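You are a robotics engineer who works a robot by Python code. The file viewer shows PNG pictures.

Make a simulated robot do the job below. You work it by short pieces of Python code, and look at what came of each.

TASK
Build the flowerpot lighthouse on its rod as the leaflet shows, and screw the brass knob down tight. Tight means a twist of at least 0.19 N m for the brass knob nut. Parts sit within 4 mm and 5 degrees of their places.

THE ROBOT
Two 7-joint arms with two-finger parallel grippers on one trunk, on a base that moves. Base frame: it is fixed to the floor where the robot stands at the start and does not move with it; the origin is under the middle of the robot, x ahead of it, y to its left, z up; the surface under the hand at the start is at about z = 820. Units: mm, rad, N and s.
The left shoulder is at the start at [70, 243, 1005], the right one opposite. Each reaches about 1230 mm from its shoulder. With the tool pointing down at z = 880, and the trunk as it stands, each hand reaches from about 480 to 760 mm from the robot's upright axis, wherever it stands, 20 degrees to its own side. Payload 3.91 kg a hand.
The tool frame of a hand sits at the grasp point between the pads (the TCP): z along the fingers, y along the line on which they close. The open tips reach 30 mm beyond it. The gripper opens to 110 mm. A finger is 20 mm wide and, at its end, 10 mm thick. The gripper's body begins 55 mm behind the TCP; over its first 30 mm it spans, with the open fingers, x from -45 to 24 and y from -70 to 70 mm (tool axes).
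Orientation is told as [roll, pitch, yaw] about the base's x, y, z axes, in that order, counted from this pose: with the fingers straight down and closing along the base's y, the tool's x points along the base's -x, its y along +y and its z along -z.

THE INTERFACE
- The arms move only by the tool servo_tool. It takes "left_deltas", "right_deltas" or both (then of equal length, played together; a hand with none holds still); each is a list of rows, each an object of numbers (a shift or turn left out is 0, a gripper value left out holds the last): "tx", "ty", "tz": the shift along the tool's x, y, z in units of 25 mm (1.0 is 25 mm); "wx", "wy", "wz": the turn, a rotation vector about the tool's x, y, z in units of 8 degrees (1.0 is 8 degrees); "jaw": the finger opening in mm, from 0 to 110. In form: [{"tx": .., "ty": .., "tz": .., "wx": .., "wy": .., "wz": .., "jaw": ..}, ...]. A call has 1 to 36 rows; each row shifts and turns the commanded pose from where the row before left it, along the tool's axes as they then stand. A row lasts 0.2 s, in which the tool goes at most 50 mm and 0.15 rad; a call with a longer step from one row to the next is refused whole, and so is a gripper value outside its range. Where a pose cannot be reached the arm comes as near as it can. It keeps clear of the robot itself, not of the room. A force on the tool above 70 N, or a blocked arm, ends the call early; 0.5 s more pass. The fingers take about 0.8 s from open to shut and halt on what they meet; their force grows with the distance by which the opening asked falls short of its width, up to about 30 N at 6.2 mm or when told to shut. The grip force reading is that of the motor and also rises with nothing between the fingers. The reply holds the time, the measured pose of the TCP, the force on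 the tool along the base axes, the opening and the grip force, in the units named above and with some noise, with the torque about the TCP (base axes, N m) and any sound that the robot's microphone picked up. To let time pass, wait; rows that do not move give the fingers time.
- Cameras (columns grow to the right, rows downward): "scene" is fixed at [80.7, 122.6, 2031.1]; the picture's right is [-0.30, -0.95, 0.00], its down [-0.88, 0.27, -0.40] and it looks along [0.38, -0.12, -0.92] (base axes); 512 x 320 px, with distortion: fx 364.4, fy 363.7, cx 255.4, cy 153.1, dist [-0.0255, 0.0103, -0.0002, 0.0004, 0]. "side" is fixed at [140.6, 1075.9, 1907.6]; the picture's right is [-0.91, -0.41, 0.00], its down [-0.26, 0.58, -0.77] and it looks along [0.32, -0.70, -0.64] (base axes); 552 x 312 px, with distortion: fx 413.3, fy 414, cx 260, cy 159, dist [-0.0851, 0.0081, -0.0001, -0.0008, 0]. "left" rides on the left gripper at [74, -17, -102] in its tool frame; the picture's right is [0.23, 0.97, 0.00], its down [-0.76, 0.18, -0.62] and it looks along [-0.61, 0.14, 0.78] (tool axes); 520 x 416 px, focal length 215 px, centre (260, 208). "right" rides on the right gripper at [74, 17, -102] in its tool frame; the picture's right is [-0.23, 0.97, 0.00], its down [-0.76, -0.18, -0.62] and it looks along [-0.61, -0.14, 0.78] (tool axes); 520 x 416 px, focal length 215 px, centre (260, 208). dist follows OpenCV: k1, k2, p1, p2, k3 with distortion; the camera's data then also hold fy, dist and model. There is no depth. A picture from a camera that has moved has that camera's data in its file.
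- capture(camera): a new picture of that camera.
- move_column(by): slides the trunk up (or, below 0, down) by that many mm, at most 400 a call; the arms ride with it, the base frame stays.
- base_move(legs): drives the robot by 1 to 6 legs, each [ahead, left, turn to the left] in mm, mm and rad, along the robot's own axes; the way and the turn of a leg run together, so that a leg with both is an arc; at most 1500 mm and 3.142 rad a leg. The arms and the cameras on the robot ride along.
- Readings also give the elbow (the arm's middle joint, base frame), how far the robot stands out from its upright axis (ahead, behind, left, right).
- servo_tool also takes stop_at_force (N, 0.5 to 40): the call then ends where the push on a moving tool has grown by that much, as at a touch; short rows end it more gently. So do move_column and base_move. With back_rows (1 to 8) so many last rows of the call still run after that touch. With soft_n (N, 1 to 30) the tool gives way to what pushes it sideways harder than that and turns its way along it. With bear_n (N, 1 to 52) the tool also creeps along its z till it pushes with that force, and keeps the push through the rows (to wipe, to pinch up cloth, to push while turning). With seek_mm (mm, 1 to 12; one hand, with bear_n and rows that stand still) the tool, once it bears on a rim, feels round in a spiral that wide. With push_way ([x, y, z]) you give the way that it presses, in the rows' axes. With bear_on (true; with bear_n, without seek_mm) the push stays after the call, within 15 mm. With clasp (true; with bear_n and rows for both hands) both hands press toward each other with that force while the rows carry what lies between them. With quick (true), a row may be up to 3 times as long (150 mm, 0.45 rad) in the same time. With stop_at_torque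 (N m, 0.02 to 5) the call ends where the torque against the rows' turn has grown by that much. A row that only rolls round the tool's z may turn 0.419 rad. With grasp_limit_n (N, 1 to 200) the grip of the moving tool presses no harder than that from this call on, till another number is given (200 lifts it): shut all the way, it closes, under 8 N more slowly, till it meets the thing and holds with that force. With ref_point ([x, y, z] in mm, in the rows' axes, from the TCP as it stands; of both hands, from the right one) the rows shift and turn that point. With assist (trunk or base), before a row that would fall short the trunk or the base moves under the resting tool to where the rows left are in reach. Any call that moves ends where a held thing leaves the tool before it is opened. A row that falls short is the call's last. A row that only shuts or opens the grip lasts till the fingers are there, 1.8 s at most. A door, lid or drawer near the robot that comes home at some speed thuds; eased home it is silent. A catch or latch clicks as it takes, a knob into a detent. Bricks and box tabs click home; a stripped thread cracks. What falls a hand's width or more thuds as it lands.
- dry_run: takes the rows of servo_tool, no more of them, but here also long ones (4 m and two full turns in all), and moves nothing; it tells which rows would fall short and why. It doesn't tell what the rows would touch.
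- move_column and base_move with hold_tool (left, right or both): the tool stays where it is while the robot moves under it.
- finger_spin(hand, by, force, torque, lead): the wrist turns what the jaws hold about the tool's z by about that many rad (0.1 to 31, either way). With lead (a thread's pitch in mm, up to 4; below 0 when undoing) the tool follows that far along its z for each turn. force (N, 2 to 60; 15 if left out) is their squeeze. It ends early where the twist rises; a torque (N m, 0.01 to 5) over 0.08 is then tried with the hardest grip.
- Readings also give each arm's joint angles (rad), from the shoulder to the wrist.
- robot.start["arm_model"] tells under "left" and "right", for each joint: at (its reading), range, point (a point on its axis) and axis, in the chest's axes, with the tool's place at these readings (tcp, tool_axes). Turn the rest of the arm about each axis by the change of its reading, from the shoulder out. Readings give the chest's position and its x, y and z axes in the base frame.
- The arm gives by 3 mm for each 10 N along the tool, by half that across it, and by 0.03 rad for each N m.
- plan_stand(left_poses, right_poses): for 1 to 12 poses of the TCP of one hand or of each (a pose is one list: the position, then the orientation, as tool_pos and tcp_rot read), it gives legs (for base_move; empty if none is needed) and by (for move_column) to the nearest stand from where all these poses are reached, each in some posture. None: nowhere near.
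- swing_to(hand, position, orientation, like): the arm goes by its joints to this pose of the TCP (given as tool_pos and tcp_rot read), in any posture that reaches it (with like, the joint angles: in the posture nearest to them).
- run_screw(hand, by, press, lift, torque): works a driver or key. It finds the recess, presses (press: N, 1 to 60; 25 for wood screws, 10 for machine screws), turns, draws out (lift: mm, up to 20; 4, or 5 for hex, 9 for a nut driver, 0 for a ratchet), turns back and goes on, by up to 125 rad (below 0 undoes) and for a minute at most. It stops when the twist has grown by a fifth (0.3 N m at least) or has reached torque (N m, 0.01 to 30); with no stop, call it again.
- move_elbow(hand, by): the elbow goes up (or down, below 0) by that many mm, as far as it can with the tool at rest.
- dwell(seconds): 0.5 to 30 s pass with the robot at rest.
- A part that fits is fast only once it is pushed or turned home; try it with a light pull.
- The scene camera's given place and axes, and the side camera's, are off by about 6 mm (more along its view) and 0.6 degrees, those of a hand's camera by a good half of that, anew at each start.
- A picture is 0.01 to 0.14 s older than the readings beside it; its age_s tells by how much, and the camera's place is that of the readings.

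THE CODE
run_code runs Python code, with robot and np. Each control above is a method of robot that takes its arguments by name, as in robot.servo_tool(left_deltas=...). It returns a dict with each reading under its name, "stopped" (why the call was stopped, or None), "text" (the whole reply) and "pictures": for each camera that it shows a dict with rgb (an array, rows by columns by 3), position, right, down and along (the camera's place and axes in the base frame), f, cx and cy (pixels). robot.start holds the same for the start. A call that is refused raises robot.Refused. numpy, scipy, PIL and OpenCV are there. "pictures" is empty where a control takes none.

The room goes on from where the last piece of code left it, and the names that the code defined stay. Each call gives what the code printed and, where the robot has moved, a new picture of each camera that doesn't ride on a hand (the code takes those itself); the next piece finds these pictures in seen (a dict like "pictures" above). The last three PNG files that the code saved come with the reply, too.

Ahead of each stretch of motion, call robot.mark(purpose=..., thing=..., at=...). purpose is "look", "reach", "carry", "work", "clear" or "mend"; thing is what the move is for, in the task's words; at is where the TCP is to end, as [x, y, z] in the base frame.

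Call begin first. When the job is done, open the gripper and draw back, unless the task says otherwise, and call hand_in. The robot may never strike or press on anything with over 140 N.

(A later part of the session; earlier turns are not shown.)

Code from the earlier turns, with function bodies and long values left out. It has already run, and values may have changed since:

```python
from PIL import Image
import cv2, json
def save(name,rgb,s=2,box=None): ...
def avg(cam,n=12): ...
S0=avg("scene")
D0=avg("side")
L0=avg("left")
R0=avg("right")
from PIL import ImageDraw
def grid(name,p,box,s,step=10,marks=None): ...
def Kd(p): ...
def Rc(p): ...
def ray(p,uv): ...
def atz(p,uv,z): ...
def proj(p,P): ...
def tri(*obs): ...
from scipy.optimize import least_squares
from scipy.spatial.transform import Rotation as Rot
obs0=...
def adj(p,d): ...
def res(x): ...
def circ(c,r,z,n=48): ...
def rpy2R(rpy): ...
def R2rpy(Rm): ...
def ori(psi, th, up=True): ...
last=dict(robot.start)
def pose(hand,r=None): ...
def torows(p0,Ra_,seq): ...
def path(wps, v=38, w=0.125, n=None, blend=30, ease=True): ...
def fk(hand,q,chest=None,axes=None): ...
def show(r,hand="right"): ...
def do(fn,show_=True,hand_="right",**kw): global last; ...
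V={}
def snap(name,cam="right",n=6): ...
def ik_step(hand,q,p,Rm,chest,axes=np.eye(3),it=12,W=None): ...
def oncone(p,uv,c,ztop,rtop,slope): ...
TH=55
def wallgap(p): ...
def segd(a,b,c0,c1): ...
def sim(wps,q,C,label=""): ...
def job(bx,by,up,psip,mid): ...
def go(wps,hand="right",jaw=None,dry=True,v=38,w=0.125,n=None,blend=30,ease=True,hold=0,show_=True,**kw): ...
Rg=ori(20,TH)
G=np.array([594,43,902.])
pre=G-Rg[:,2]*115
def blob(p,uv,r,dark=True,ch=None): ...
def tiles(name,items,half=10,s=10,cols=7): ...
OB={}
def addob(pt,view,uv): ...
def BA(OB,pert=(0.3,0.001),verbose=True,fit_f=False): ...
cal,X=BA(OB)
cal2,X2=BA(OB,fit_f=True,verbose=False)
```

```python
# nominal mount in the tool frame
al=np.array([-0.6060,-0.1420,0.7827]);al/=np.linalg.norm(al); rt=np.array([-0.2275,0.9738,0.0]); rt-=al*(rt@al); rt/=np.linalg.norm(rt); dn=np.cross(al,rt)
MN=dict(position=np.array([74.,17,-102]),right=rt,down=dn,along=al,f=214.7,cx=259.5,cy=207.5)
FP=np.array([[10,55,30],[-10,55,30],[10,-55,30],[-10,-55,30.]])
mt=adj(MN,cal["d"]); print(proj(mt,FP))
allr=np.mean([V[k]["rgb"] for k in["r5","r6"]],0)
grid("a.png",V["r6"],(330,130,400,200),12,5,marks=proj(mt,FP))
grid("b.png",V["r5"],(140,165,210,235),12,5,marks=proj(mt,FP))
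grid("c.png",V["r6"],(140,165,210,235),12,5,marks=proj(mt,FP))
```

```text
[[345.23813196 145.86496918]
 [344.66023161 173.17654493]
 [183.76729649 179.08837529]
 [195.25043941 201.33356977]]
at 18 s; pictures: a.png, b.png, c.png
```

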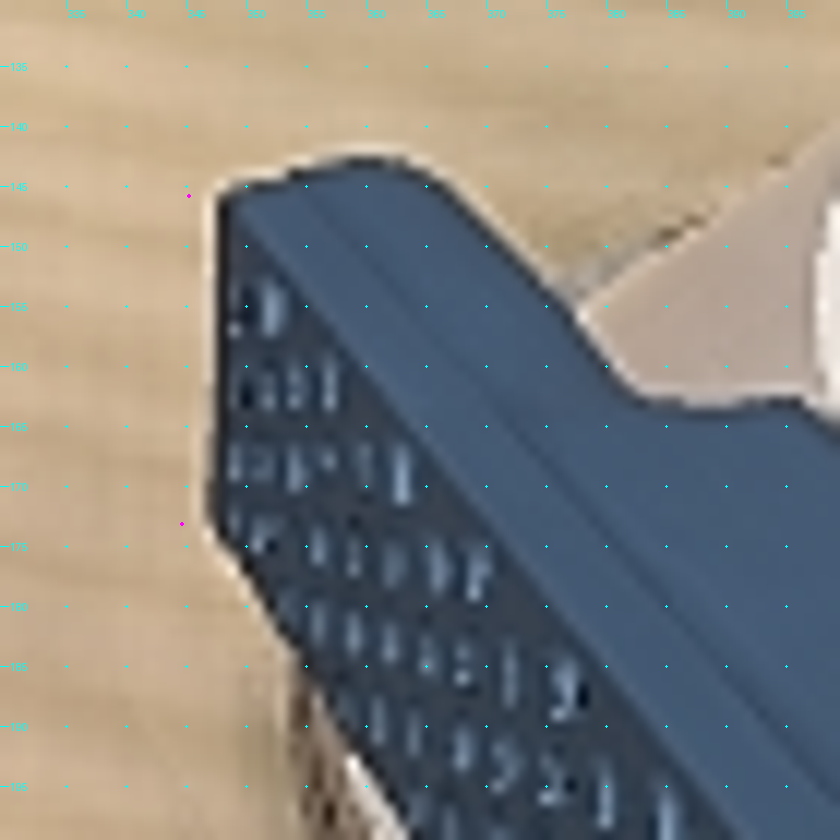

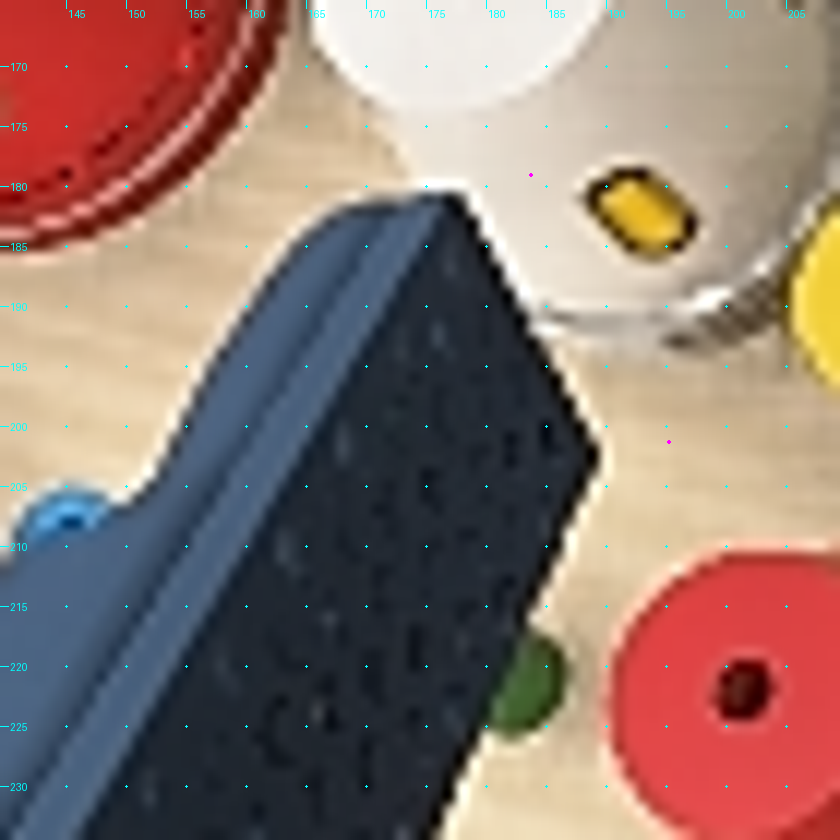

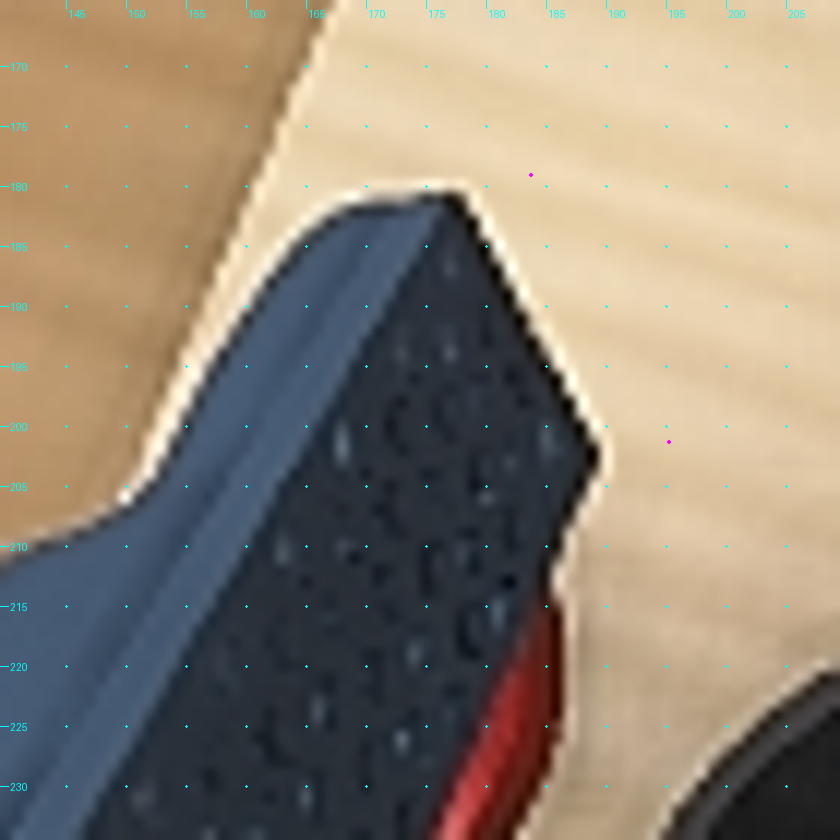

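```python
FUV=np.array([(347.7,145.4),(346.8,173.2),(177.8,180.3),(189.6,202.6)])
def BA(OB,pert=(0.3,0.001),verbose=True,fit_f=False,extra=None):
    pts=[k for k in OB if len(OB[k])>=2]; views=sorted({v for k in pts for v in OB[k]}); hv=[v for v in views if v[0]=="r"]
    X0=np.array([tri(*[(V[v],uv) for v,uv in OB[k].items()])[0] for k in pts])
    sm=np.array([2.5,2.5,6,.006,.006,.006]);sf=np.array([4,4,8,.008,.008,.008]);sp=np.array([pert[0]]*3+[pert[1]]*3)
    def intr(c,x): c["f"]=214.7+x[18]*(2 if fit_f else 0.01); c["cx"]=259.5+x[19]*0.5; c["cy"]=207.5+x[20]*0.5; return c
    def cams_(x):
        cs={}
        for i,v in enumerate(hv): cs[v]=intr(adj(V[v],x[:6]*sm+x[21+6*i:27+6*i]*sp),x)
        cs["S"]=adj(V["S"],x[6:12]*sf);cs["D"]=adj(V["D"],x[12:18]*sf); return cs
    n0=21+6*len(hv)
    def res(x,det=False):
        cs=cams_(x);X=x[n0:].reshape(-1,3);r=[x[:n0]];out=[]
        for v in views:
            ii=[i for i,k in enumerate(pts) if v in OB[k]]
            e=proj(cs[v],X[ii])-np.array([OB[pts[i]][v] for i in ii]); r.append(e.ravel()/0.3)
            out+=[(v,pts[i],ee.round(1)) for i,ee in zip(ii,e) if np.abs(ee).max()>0.45]
        e=proj(intr(adj(MN,x[:6]*sm),x),FP)-FUV; r.append(e.ravel()/0.5); out.append(("fingers",e.round(1).tolist()))
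        if det: return out
        zz=[X[pts.index(k),2] for k in("cFR","cFL","cNR")]; r.append(np.diff(zz)/0.3)
        return np.concatenate(r)
    s=least_squares(res,np.r_[np.zeros(n0),X0.ravel()],loss="soft_l1")
    cov=np.linalg.inv(s.jac.T@s.jac);sd=np.sqrt(np.diag(cov))
    X=dict(zip(pts,s.x[n0:].reshape(-1,3)))
    cal=intr(dict(d=s.x[:6]*sm,S=s.x[6:12]*sf,D=s.x[12:18]*sf),s.x)
    if verbose:
        print("cost",round(s.cost,1),"mount",cal["d"].round(4),"sd",(sd[:6]*sm).round(4),cal["f"],cal["cx"],cal["cy"])
        for i,v in enumerate(hv): print(v,(s.x[21+6*i:27+6*i]).round(1),end="; ")
        print();print(res(s.x,True))
        for i,k in enumerate(pts): print(k,X[k].round(1),sd[n0+3*i:n0+3*i+3].round(1))
    return cal,X
np.set_printoptions(suppress=True,linewidth=160)
cal,X=BA(OB)
cal2,X2=BA(OB,fit_f=True,verbose=False);print(cal2, X2["big"],X2["cFR"])
def C(v):
    p=V[v] if isinstance(v,str) else v
    q=adj(p,cal["d"]);q.update(f=cal["f"],cx=cal["cx"],cy=cal["cy"]);return q
def toolof(v):
    p=V[v] if isinstance(v,str) else v
    U,_,Wt=np.linalg.svd(Rc(p).T@Rc(MN)); Rm=U@Wt
    return p["position"]-Rm@MN["position"],Rm
from scipy.ndimage import map_coordinates
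def edgefit(cam,c,r,z,ch=None,span=3.0,arc=None,fit="xyr",n=72,sign=0,it=3,thr=4):
    # fit a level circle to the strongest radial edge
    g=cam["rgb"].astype(float); x=np.array([c[0],c[1],z,r],float); idx=["xyzr".index(k) for k in fit]
    a=np.linspace(0,2*np.pi,n,endpoint=False) if arc is None else np.radians(np.concatenate([np.arange(u,w,360/n) for u,w in arc]))
    def pts(x,dr=0): return proj(cam,np.c_[x[0]+(x[3]+dr)*np.cos(a),x[1]+(x[3]+dr)*np.sin(a),np.full(len(a),x[2])])
    for k in range(it):
        p0=pts(x); a0=a.copy(); a=a0+1e-3; t=pts(x)-p0; a=a0; t/=np.linalg.norm(t,axis=1)[:,None]; nrm=np.c_[t[:,1],-t[:,0]]; nrm*=np.sign(((pts(x,0.1)-p0)*nrm).sum(1))[:,None]
        sp=span if k==0 else min(span,2.0); s=np.arange(-sp,sp+1e-6,0.1)
        Q=p0[:,None]+s[None,:,None]*nrm[:,None]
        def samp(Q): return np.stack([map_coordinates(g[:,:,j],[Q[...,1],Q[...,0]],order=1,mode="nearest") for j in ([0,1,2] if ch is None else [ch])],-1)
        dI=samp(Q+0.7*nrm[:,None])-samp(Q-0.7*nrm[:,None])
        G=np.linalg.norm(dI,axis=2) if sign==0 else sign*dI.mean(2)
        j=G.argmax(1);ok=(G.max(1)>thr)&(j>1)&(j<len(s)-2)&(p0[:,0]>1)&(p0[:,0]<g.shape[1]-2)&(p0[:,1]>1)&(p0[:,1]<g.shape[0]-2)
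        Wg=np.clip(G-0.6*G.max(1)[:,None],0,None)*(np.abs(s[None]-s[j][:,None])<1.3); off=(Wg*s).sum(1)/np.maximum(Wg.sum(1),1e-9)
        E=p0+off[:,None]*nrm
        def rs(y):
            xx=x.copy();xx[idx]=y; return (((pts(xx)-E)*nrm).sum(1))[ok]
        so=least_squares(rs,x[idx],loss="cauchy",f_scale=0.3); x[idx]=so.x
    return x,float(np.median(np.abs(so.fun))),E[ok]
for v in["r5","r6"]:
    x,e,E=edgefit(C(v),X["big"],36,X["big"][2]);print(v,x.round(2),e)
x,e,E2=edgefit(C("r6"),X["big"],5,X["big"][2]);print("hole",x.round(2),e)
zb=X["cFR"][2]
grid("a.png",V["r6"],(200,70,330,215),8,10,marks=np.vstack([E,E2,proj(C("r6"),circ(X["big"],52,zb))]))
print(toolof("r6")[0],last["right_tool_pos"])
```

```text
cost 15.3 mount [-0.722  -2.3634  8.7296  0.0007  0.0008 -0.0072] sd [0.3042 0.3805 0.4851 0.0022 0.0016 0.0014] 214.7001739684366 259.57250290337123 207.51845946059234
r0 [-0.  -0.3 -0.4  0.5  0.3  0. ]; r1 [-0.   0.5  0.2 -1.4 -0.3  0.1]; r4 [-0.1 -0.2  0.1  0.3 -0.1 -0.3]; r5 [ 0.  -0.3  0.1  0.1  0.3  0. ]; r6 [-0.1  0.2 -0.1  0.1 -0.3 -0. ]; 
[('S', 'cFL', array([0. , 0.6])), ('fingers', [[-0.1, -0.5], [-0.0, 0.6], [-0.1, -0.4], [0.6, 0.5]])]
big [596.9  43.3 922.2] [0.8 0.6 1. ]
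white [ 584.2 -106.3  904.8] [0.6 0.4 0.8]
yellow [ 545.1 -185.3  873.2] [0.7 0.7 1.2]
small [ 469.7 -183.3  891. ] [0.6 0.8 1.2]
dish [476.6  71.3 829.7] [0.6 0.8 1.6]
green [ 473.1 -104.3  887.9] [0.8 0.9 1.2]
roof [496.2 164.6 854.7] [0.9 1.1 1.2]
sens [ 577.2 -388.5  923.9] [0.6 0.5 1.1]
dot1 [ 763.8 -600.5  959.5] [1.9 0.9 1.8]
dot2 [ 756.9 -674.4  960.1] [3.7 2.6 4.1]
cFR [ 696.3 -256.6  826.7] [0.7 0.7 1.1]
cFL [730.2 182.1 826.8] [1.3 1.2 1.1]
cNR [ 397.7 -234.1  826.8] [0.7 0.8 1.1]
brk [ 766.  -564.6  821. ] [1.6 0.7 2.3]
leafc [730.8 199.9 822.5] [2.3 2.4 2.4]
leafk [754.8 256.9 864.3] [2.8 3.2 2.4]
blue [477.7 -39.7 873.3] [1.2 1.4 2.4]
{'d': array([-0.79703331, -2.24966585,  8.11453909,  0.00152695,  0.00086776, -0.00707928]), 'S': array([-0.2669675 , -2.03847128,  6.18679651,  0.00314223,  0.00518232,  0.01093801]), 'D': array([-2.18302024, -0.35502559,  0.95712887,  0.00467392, -0.00243675, -0.00144106]), 'f': np.float64(215.6418792745737), 'cx': np.float64(259.4410740383076), 'cy': np.float64(207.4937348787358)} [597.36745032  43.40222422 921.5341222 ] [ 696.60638732 -256.46879194  826.08632328]
r5 [596.8   42.85 922.21  35.81] 0.1212457410616519
r6 [597.04  43.19 922.21  35.83] 0.09871344108731203
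hole [597.11  43.3  922.21   5.05] 0.08709086384609985
[506.53674377   9.13220161 967.37687945] [505.6, 9.6, 967.1]
at 18 s; pictures: a.png
```

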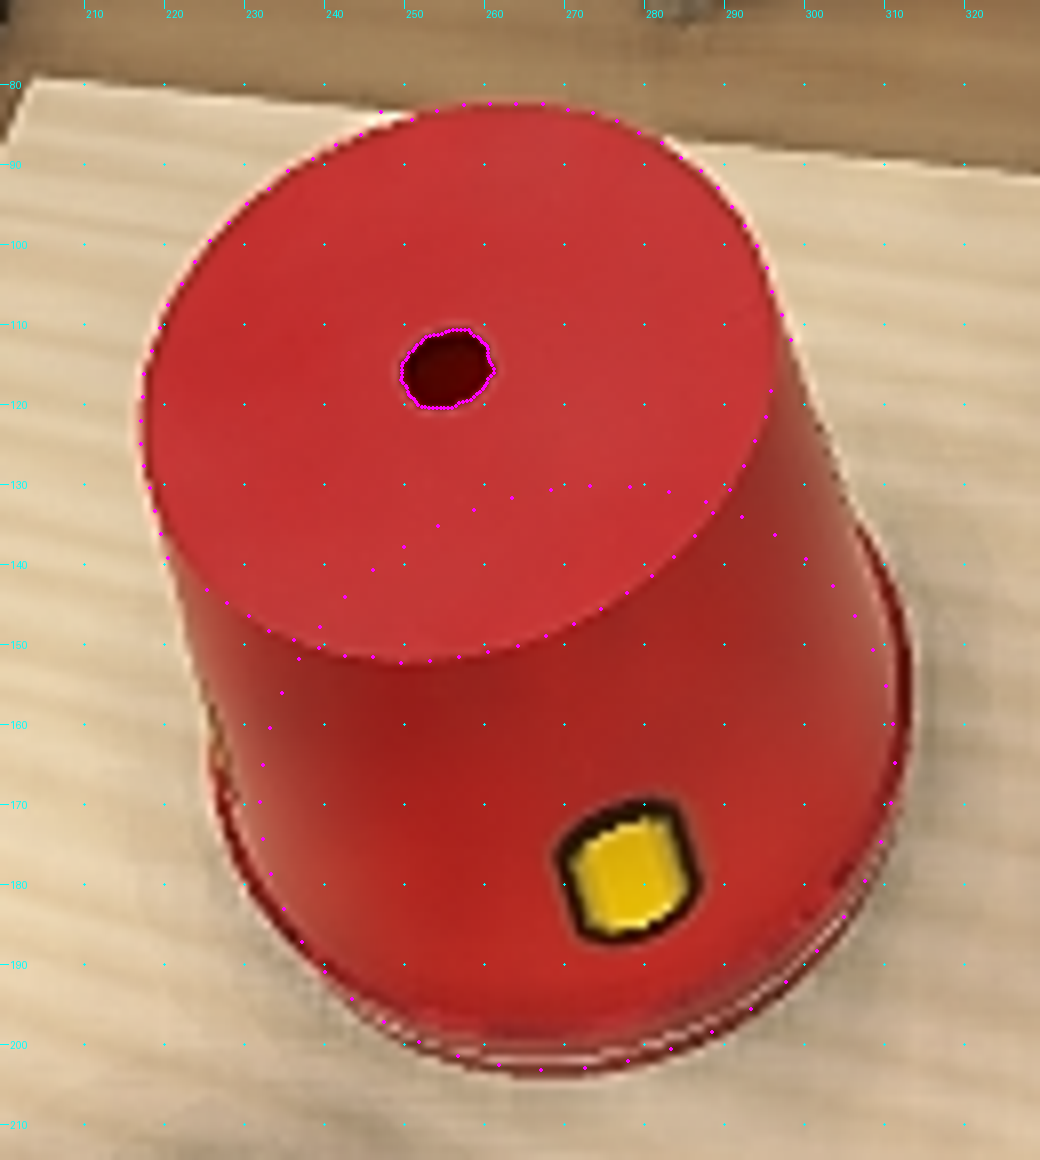

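```python
def pose(hand,r=None):
    if r is None and hand=="right":
        return toolof(robot.capture(camera="right")["pictures"]["right"])
    r=r or last; return np.array(r[hand+"_tool_pos"],float),rpy2R(r[hand+"_tcp_rot"])
Sa=adj(S0,cal["S"]);Da=adj(D0,cal["D"])
G=np.array([597.1,43.3,902.])
r=go([(G,Rg)],v=28)
snap("r7")
print(pose("right")[0])
x,e,E=edgefit(C("r7"),X["big"],35.8,922.2,span=5);print(x.round(2),e)
x,e,E2=edgefit(C("r7"),X["big"],5,922.2,span=5);print("hole",x.round(2),e)
grid("a.png",V["r7"],(0,0,520,300),3,20,marks=np.vstack([E,E2]))
```

```text
t 19.4 stopped: None
right {'tool_pos': [596.0, 44.5, 900.6], 'tcp_rot': [-0.004, 0.956, -2.798], 'force': [-0.6, 0.0, 0.1], 'ft_torque': [0.01, 0.01, 0.0], 'gripper_width': 109.9, 'finger_force': 0.2, 'joint angles': [1.686, 0.531, -1.902, 1.876, -2.583, 0.922, 1.485], 'elbow': [287.9, -468.5, 1160.3]}
{"right joints allow a turn about the tool's z of": [2.443, -5.236], 'robot x, y, heading': [-262.7, 20.7, 0.001], 'chest position': [-252.3, 23.7, 1115.6]}
rows 6 miss [ 0.2 -0.8 -0.9] rot miss [-0.     0.005 -0.001]
[597.30054882  42.45432806 901.11708934]
[597.15  42.86 922.2   35.71] 0.09149012488213863
hole [597.19  42.88 922.2    5.1 ] 0.0835936271032616
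at 19 s; pictures: scene, side, a.png
```

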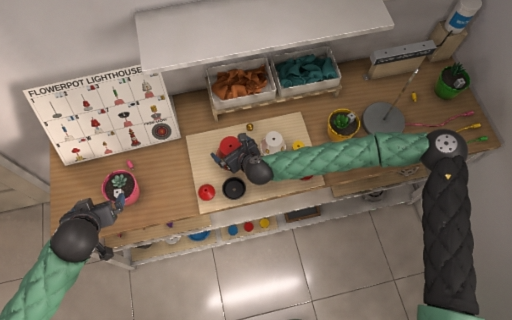

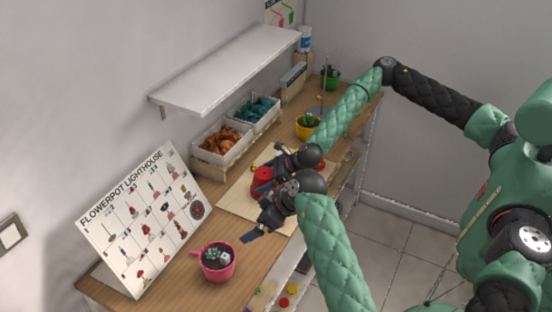

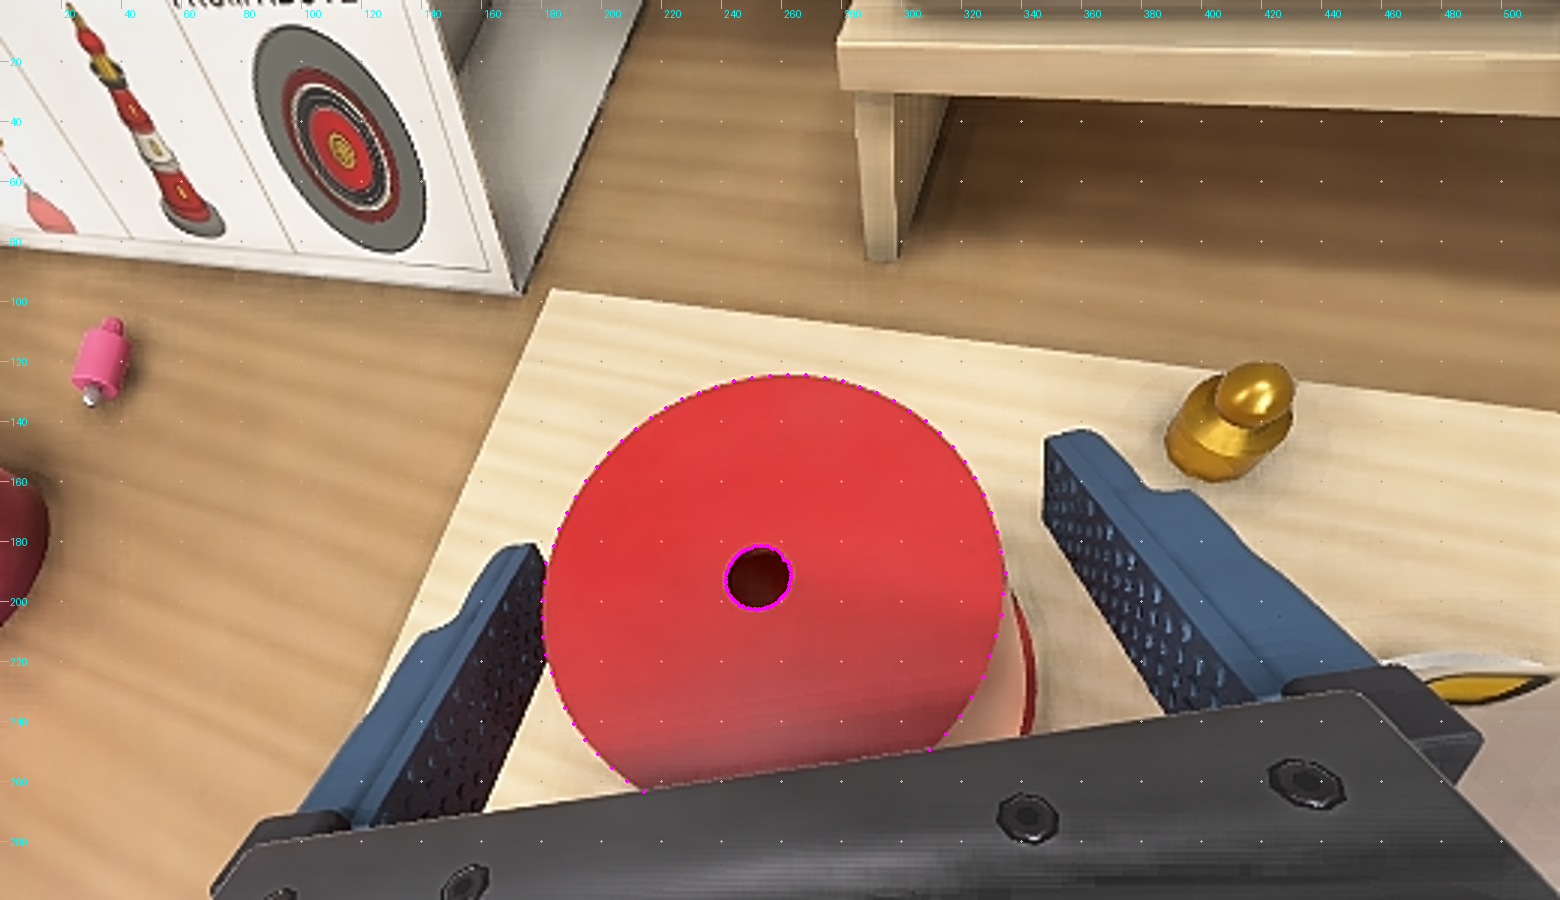

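```python
def grip(w,**kw): return do("servo_tool",right_deltas=[dict(jaw=float(w))],**kw)
r=grip(0,grasp_limit_n=25)
snap("r8")
x,e,E=edgefit(C("r8"),X["big"],35.75,922.2,span=5,fit="xyz");print(x.round(2),e,pose("right")[0])
x,e,E2=edgefit(C("r8"),X["big"],5,x[2],span=5);print("hole",x.round(2),e)
# rod
for v in ["r0","r1","r2","r3","r4"]:
    for z in (838,841,844):
        x,e,E=edgefit(C(v),(563.5,-534),75,z,span=4);print(v,x.round(1),round(e,2),end=" | ")
    print()
for z in (1136,1140,1144):
    c=atz(C("r1"),(305.2,167.1),z); x,e,E=edgefit(C("r1"),c,3.2,z);print(x.round(2),e)
grid("a.png",V["r1"],(250,50,340,185),8,10,marks=E)
```

```text
t 20.6 stopped: None
right {'tool_pos': [597.5, 43.9, 901.4], 'tcp_rot': [0.005, 0.957, -2.788], 'force': [2.0, 2.6, 2.6], 'mean force': [0.3, -0.1, 0.16], 'ft_torque': [0.12, 0.02, -0.02], 'gripper_width': 85.6, 'finger_force': 23.5, 'joint angles': [1.686, 0.531, -1.902, 1.876, -2.585, 0.925, 1.482], 'elbow': [291.1, -465.4, 1162.2]}
{"right joints allow a turn about the tool's z of": [2.443, -5.236], 'robot x, y, heading': [-262.6, 20.7, 0.001], 'chest position': [-252.5, 23.7, 1115.6]}
[597.12  41.71 922.62  35.75] 0.10859468432887676 [597.54109116  41.74658613 902.30809577]
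hole [597.16  41.74 922.62   5.1 ] 0.09271457949224715
r0 [ 560.8 -535.8  838.    77.1] 0.13 | r0 [ 560.9 -535.8  841.    76.4] 0.13 | r0 [ 561.  -535.7  844.    75.7] 0.13 | 
r1 [ 560.2 -534.9  838.    77. ] 0.1 | r1 [ 559.9 -535.   841.    76.4] 0.1 | r1 [ 559.6 -535.1  844.    75.8] 0.1 | 
r2 [ 559.8 -536.5  838.    77.1] 0.11 | r2 [ 559.5 -536.6  841.    76.5] 0.11 | r2 [ 559.1 -536.7  844.    75.9] 0.11 | 
r3 [ 561.6 -536.2  838.    77. ] 0.19 | r3 [ 559.2 -536.1  841.    76.4] 0.18 | r3 [ 556.8 -536.   844.    75.8] 0.18 | 
r4 [ 561.8 -535.3  838.    77.1] 0.11 | r4 [ 559.9 -535.2  841.    76.6] 0.11 | r4 [ 558.  -535.1  844.    76.1] 0.11 | 
[ 565.59 -533.88 1136.      3.23] 0.11739622583270452
[ 563.33 -534.34 1140.      3.07] 0.11739391353762355
[ 561.06 -534.8  1144.      2.91] 0.11738864966990874
at 21 s; pictures: scene, side, a.png
```

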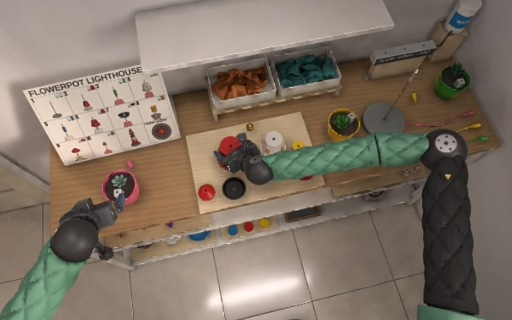

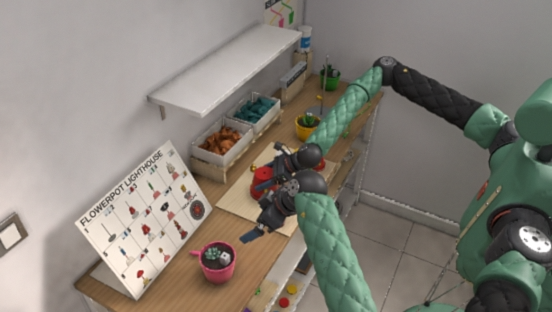

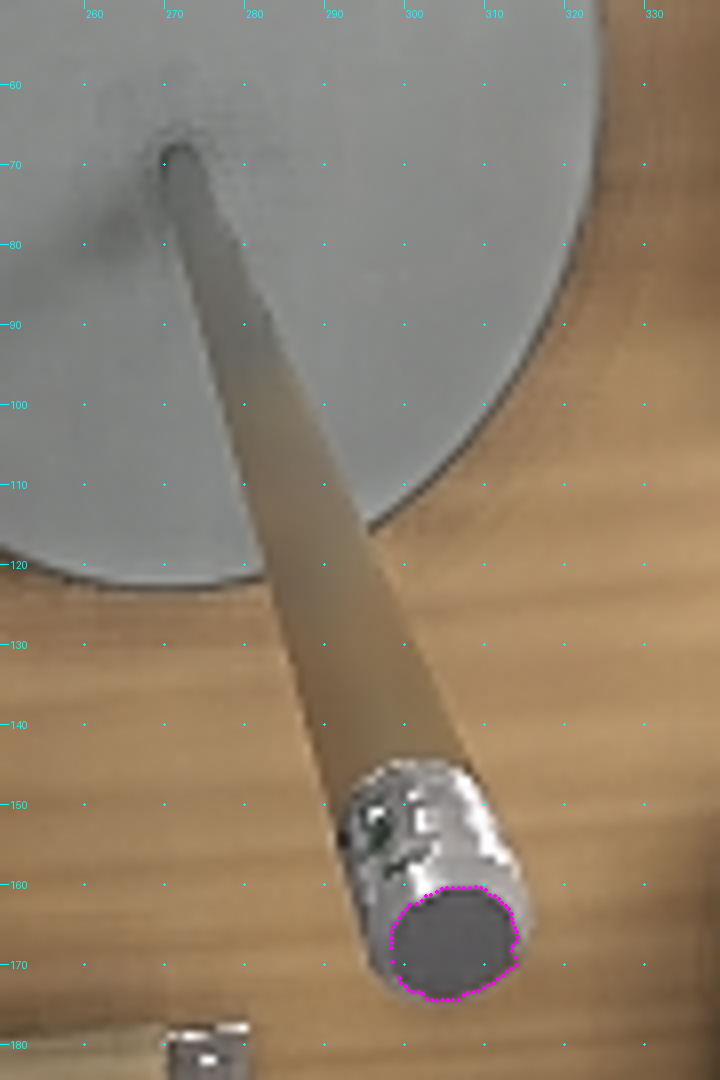

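```python
for v in ["r1","r2"]:
    print(v,V[v]["position"],V[v]["along"],V[v]["right"],blob(V[v],(405.7,60.7),4),blob(V[v],(258.5,229.3),2.3))
    c=atz(C(v),(305.2,167.1),1144); x,e,E=edgefit(C(v),c,3.0,1144,span=5);print(x.round(2),e,proj(C(v),x[:3]))
for v in ["r7","r8"]:
    print(v,V[v]["position"],V[v]["along"],V[v]["right"],proj(C(v),X["cFL"]))
a=V["r7"]["rgb"].mean(2)[:110].astype(np.float32);b=V["r8"]["rgb"].mean(2)[:110].astype(np.float32)
print(cv2.phaseCorrelate(a,b))
ps=[robot.capture(camera="right")["pictures"]["right"] for _ in range(4)]
for p in ps: print(p["position"],p["along"],p["age_s"])
tiles("a.png",[(v,V[v],(305,165)) for v in("r1","r2")]+[(v,V[v],(183,96)) for v in("r7","r8")],half=15)
```

```text
r1 [ 517.2 -541.6 1223.8] [ 0.6051 -0.1399 -0.7838] [0.2267 0.9739 0.0011] (405.73, 60.94) (258.69, 229.52)
[ 561.06 -534.8  1144.      2.91] 0.11754619354310768 [[306.15742894 167.60140112]]
r2 [ 517.1 -542.3 1225.3] [ 0.6044 -0.1407 -0.7842] [0.2277 0.9737 0.0007] (404.59, 61.0) (258.27, 229.22)
[ 561.18 -536.52 1144.      2.96] 0.16603048801519787 [[303.04676274 166.93317905]]
r7 [ 565.    12.5 1020.4] [ 0.2232  0.2333 -0.9465] [ 0.2086 -0.9599 -0.1873] [[182.02749379  95.50987157]]
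r8 [ 564.9   12.2 1021.6] [ 0.2259  0.23   -0.9466] [ 0.2087 -0.9605 -0.1836] [[181.64786847  96.53106436]]
((0.011233383314390721, 0.19609254467282256), 0.9612371397018432)
[ 564.9   12.2 1021.6] [ 0.2259  0.23   -0.9466] 0.055
[ 564.9   12.2 1021.6] [ 0.2259  0.23   -0.9466] 0.055
[ 564.9   12.2 1021.6] [ 0.2259  0.23   -0.9466] 0.055
[ 564.9   12.2 1021.6] [ 0.2259  0.23   -0.9466] 0.055
at 21 s; pictures: a.png
```

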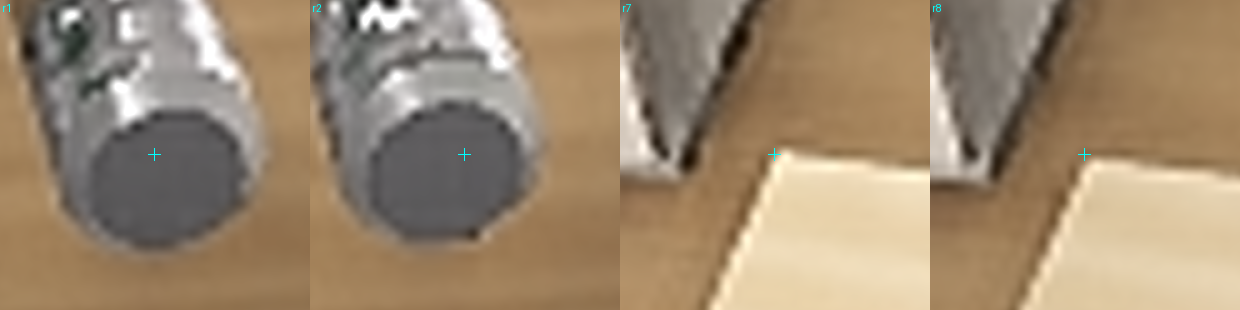

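```python
def pose(hand,r=None):
    if r is None and hand=="right":
        p,Rm=toolof(robot.capture(camera="right")["pictures"]["right"])
        p2,R2=np.array(last["right_tool_pos"],float),rpy2R(last["right_tcp_rot"])
        return 0.55*p+0.45*p2, Rm@Rot.from_rotvec(0.25*Rot.from_matrix(Rm.T@R2).as_rotvec()).as_matrix()
    r=r or last; return np.array(r[hand+"_tool_pos"],float),rpy2R(r[hand+"_tcp_rot"])
def intool(v,P):
    t,Rm=toolof(v); return Rm.T@(np.array(P[:3])-t)
Hb=intool("r8",(597.14,41.72,922.62)); print("hole in tool",Hb.round(2), intool("r7",(597.17,42.87,922.2)).round(2))
ROD=np.array([560.3,-535.4,1145.]); Rp=ori(15,TH)
T=ROD+[0,0,95.5+18]-Rp@Hb; print(T)
robot.mark(purpose="carry",thing="big red pot",at=[float(T[0]),float(T[1]),916])
p,Rm=pose("right")
r=go([(p+[-2,0,110],Rm),(T+[-10,150,4],Rp),(T,Rp)],blend=45)
snap("r9")
c=toolof("r9")[0]+toolof("r9")[1]@Hb
x,e,E=edgefit(C("r9"),c,35.75,c[2],span=5,fit="xyz");print(x.round(2),e,intool("r9",x).round(2))
x,e,E2=edgefit(C("r9"),c,5,x[2],span=5);print("hole",x.round(2),e,intool("r9",x).round(2))
grid("a.png",V["r9"],(0,0,520,300),3,20,marks=np.vstack([E,E2]))
S1=avg("scene",6);D1=avg("side",6)
grid("b.png",D1,(280,0,400,140),8)
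```

```text
hole in tool [ 16.38  -0.05 -12.02] [ 17.23  -0.46 -12.15]
[ 560.74565771 -535.33670992 1238.18910592]
t 26.2 stopped: None
right {'tool_pos': [558.9, -535.0, 1236.8], 'tcp_rot': [-0.004, 0.955, -2.88], 'force': [0.3, 0.3, -2.7], 'ft_torque': [0.01, 0.01, -0.03], 'gripper_width': 84.0, 'finger_force': 24.4, 'joint angles': [2.182, 1.321, -1.845, 1.74, -1.538, 0.909, 0.197], 'elbow': [-52.2, -736.0, 1204.0]}
{"right joints allow a turn about the tool's z of": [2.793, -3.142], 'robot x, y, heading': [-262.7, 20.7, 0.001], 'chest position': [-254.0, 19.1, 1114.3]}
rows 22 miss [-1.9  0.2 -1. ] rot miss [-0.     0.004  0.002]
[ 555.82 -535.86 1256.19   35.75] 0.4366819216784291 [ 13.46  -0.23 -13.28]
hole [ 555.98 -535.99 1256.19    3.38] 0.32318563547587564 [ 13.54  -0.06 -13.17]
at 26 s; pictures: scene, side, a.png, b.png
```

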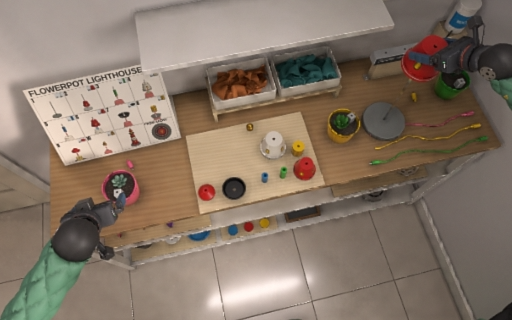

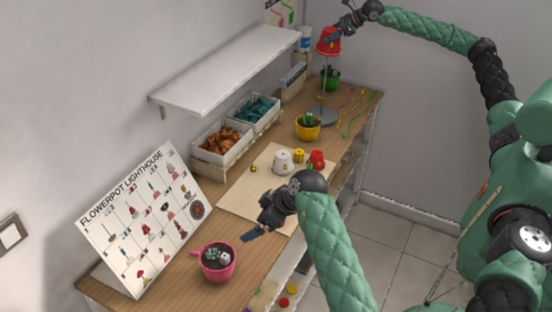

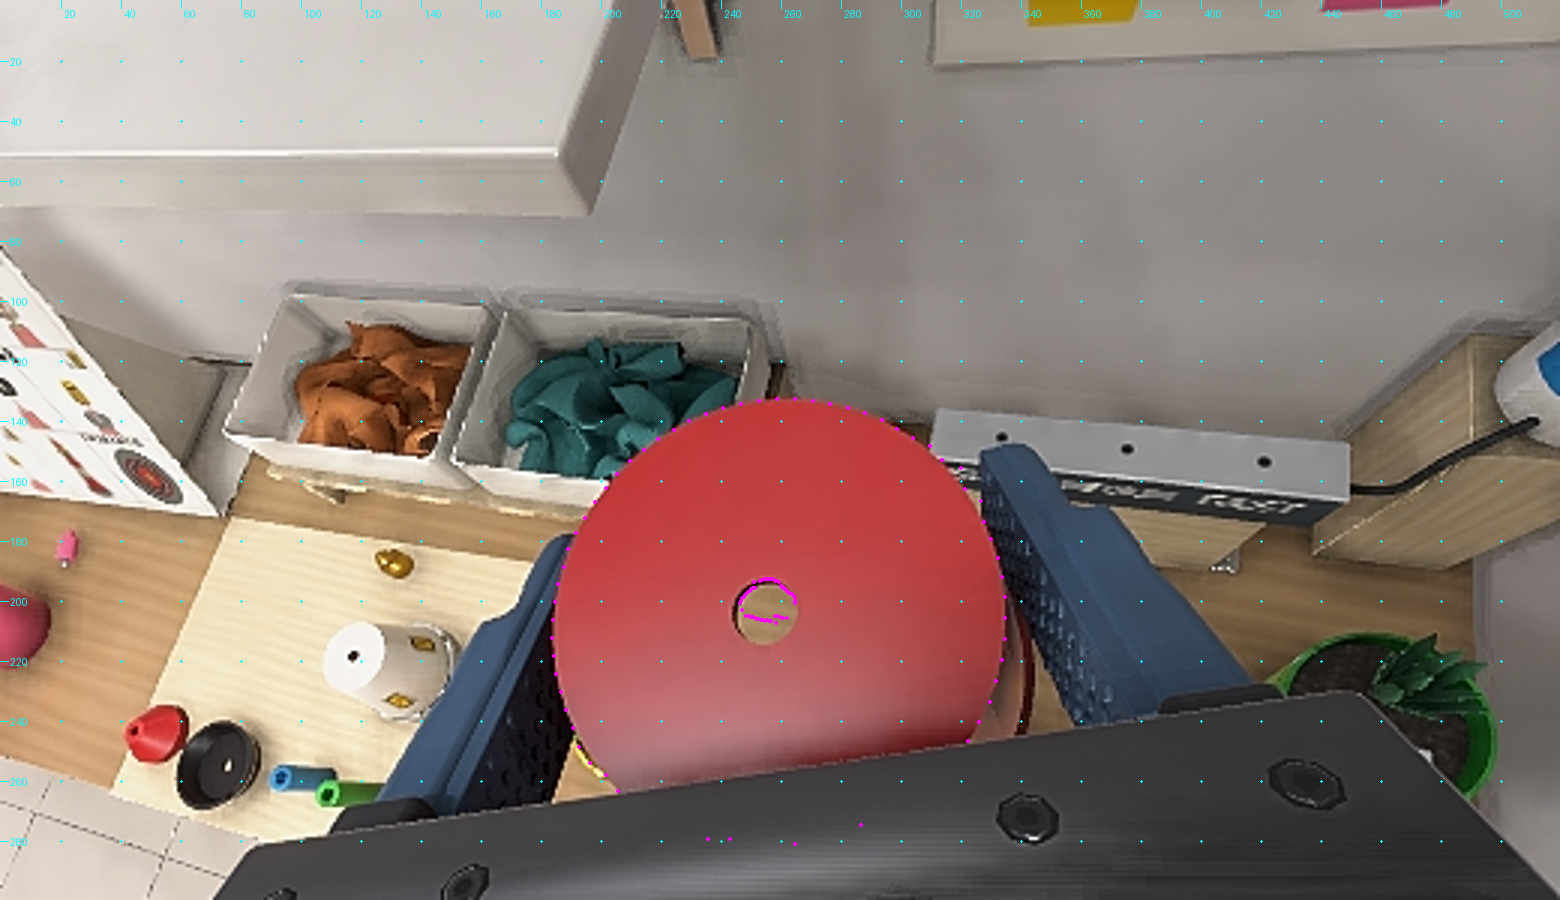

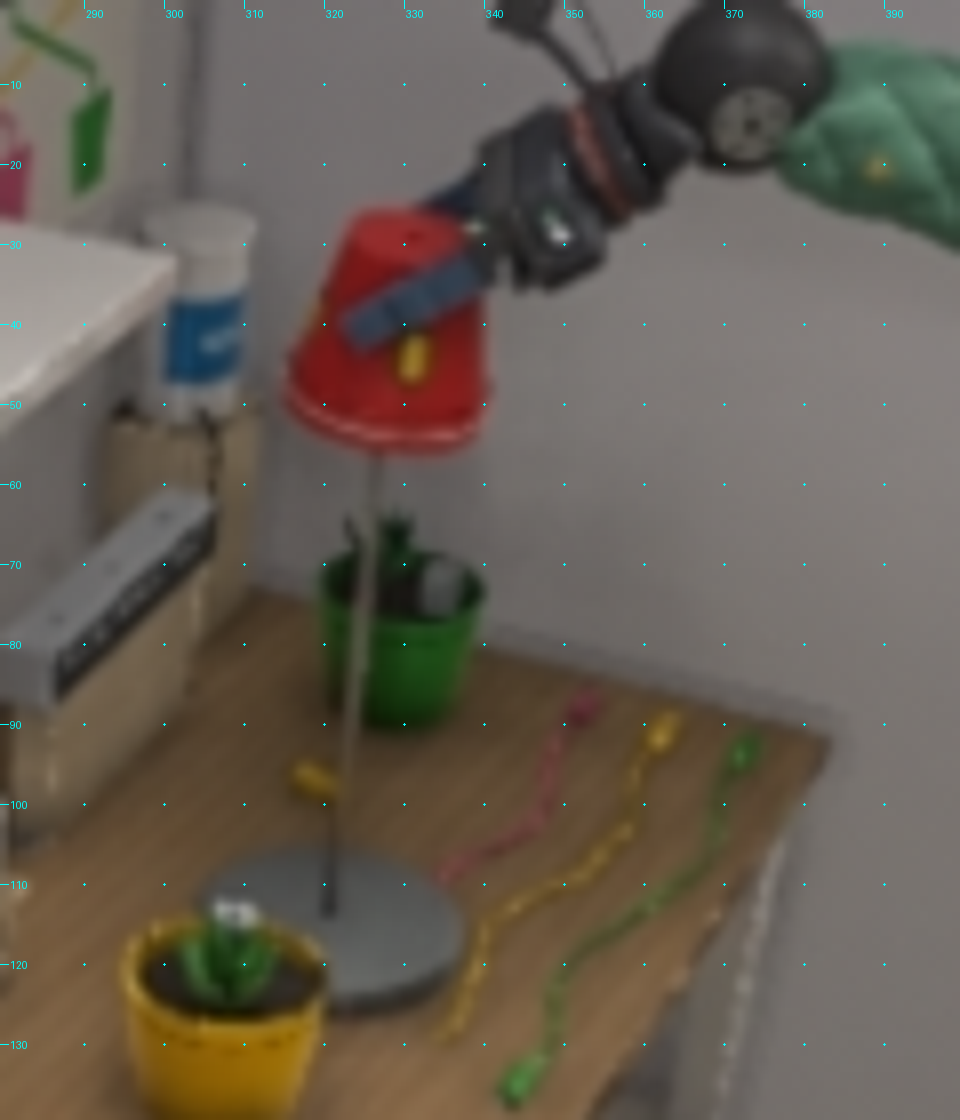

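```python
def circ3(c,n_,r,a):
    n_=n_/np.linalg.norm(n_); u=np.cross([0,1.,0],n_);u/=np.linalg.norm(u);w=np.cross(n_,u)
    return c+r*(np.cos(a)[:,None]*u+np.sin(a)[:,None]*w)
def bodymask(uv): # True where not hidden by the gripper body
    return uv[:,1]<281-(uv[:,0]-85)*(281-229.5)/(452-85)-3
def fit3(cam,c,circles,tilt=(0,0),free="xyzab",span=5,it=4,n=72,thr=6,prior=None):
    # circles: (radius, depth below c along the axis, arcs or None, channel or None)
    g=cam["rgb"].astype(float); x=np.r_[c[:3],tilt].astype(float); idx=["xyzab".index(k) for k in free]; x0=x.copy()
    A=[np.linspace(0,2*np.pi,n,endpoint=False) if cc[2] is None else np.radians(np.concatenate([np.arange(u,w,360/n) for u,w in cc[2]])) for cc in circles]
    def pts(x,dr=0,da=0):
        n_=np.array([x[3],x[4],1.]);n_/=np.linalg.norm(n_)
        return proj(cam,np.vstack([circ3(x[:3]-n_*cc[1],n_,cc[0]+dr,a+da) for cc,a in zip(circles,A)]))
    cw=np.vstack([np.tile(np.ones(3) if cc[3] is None else np.eye(3)[cc[3]]*1.7,(len(a),1)) for cc,a in zip(circles,A)])
    for k in range(it):
        p0=pts(x);t=pts(x,0,1e-3)-p0;t/=np.linalg.norm(t,axis=1)[:,None];nrm=np.c_[t[:,1],-t[:,0]]
        sp=[span,min(span,3),2,1.6,1.6,1.6][k]; s=np.arange(-sp,sp+1e-6,0.1);Q=p0[:,None]+s[None,:,None]*nrm[:,None]
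        samp=lambda Q: np.stack([map_coordinates(g[:,:,j],[Q[...,1],Q[...,0]],order=1,mode="nearest") for j in range(3)],-1)
        G=np.linalg.norm((samp(Q+0.7*nrm[:,None])-samp(Q-0.7*nrm[:,None]))*cw[:,None],axis=2)
        j=G.argmax(1);ok=(G.max(1)>thr)&(j>1)&(j<len(s)-2)&(p0[:,0]>1)&(p0[:,0]<g.shape[1]-2)&(p0[:,1]>1)
        if g.shape[0]==416: ok&=bodymask(p0)
        Wg=np.clip(G-0.6*G.max(1)[:,None],0,None)*(np.abs(s[None]-s[j][:,None])<1.3);off=(Wg*s).sum(1)/np.maximum(Wg.sum(1),1e-9);E=p0+off[:,None]*nrm
        def rs(y):
            xx=x.copy();xx[idx]=y; r=(((pts(xx)-E)*nrm).sum(1))[ok]
            return r
        so=least_squares(rs,x[idx],loss="cauchy",f_scale=0.3,x_scale=np.array([1,1,1,.02,.02])[idx]);x[idx]=so.x
    return x,round(float(np.median(np.abs(so.fun))),3),E[ok]
for v,c0 in [("r7",np.array([597.15,42.86,922.2])),("r8",np.array([597.14,41.72,922.6]))]:
    x,e,E=fit3(C(v),c0,[(35.75,0,None,None),(5.1,0,None,0)]);print(v,x.round(3),e,intool(v,x).round(2))
x,e,E=fit3(C("r9"),np.array([554.8,-536.2,1255.5]),[(35.75,0,None,None),(5.1,0,None,None)],tilt=(-0.12,-0.03),span=6);print(x.round(3),e,intool("r9",x).round(2))
def potmodel(x,dims):
    n_=np.array([x[3],x[4],1.]);n_/=np.linalg.norm(n_);a=np.linspace(0,2*np.pi,48,endpoint=False)
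    return np.vstack([circ3(x[:3]-n_*d,n_,r,a) for r,d in dims])
Mp=potmodel(x,[(35.75,0),(52.5,95.5)])
grid("a.png",V["r9"],(170,120,360,280),6,20,marks=np.vstack([E,proj(C("r9"),Mp)]))
grid("b.png",D1,(305,15,355,70),16,marks=proj(adj(D1,cal["D"]),Mp))
grid("c.png",S1,(395,25,455,90),14,marks=proj(adj(S1,cal["S"]),Mp))
xb=x
```

```text
r7 [597.207  42.901 922.129   0.002   0.001] 0.074 [ 17.19  -0.48 -12.08]
r8 [597.149  41.717 922.672   0.004   0.   ] 0.094 [ 16.43  -0.05 -12.04]
[ 554.256 -535.802 1255.236   -0.098   -0.014] 0.175 [ 11.82  -0.7  -13.95]
at 26 s; pictures: a.png, b.png, c.png
```

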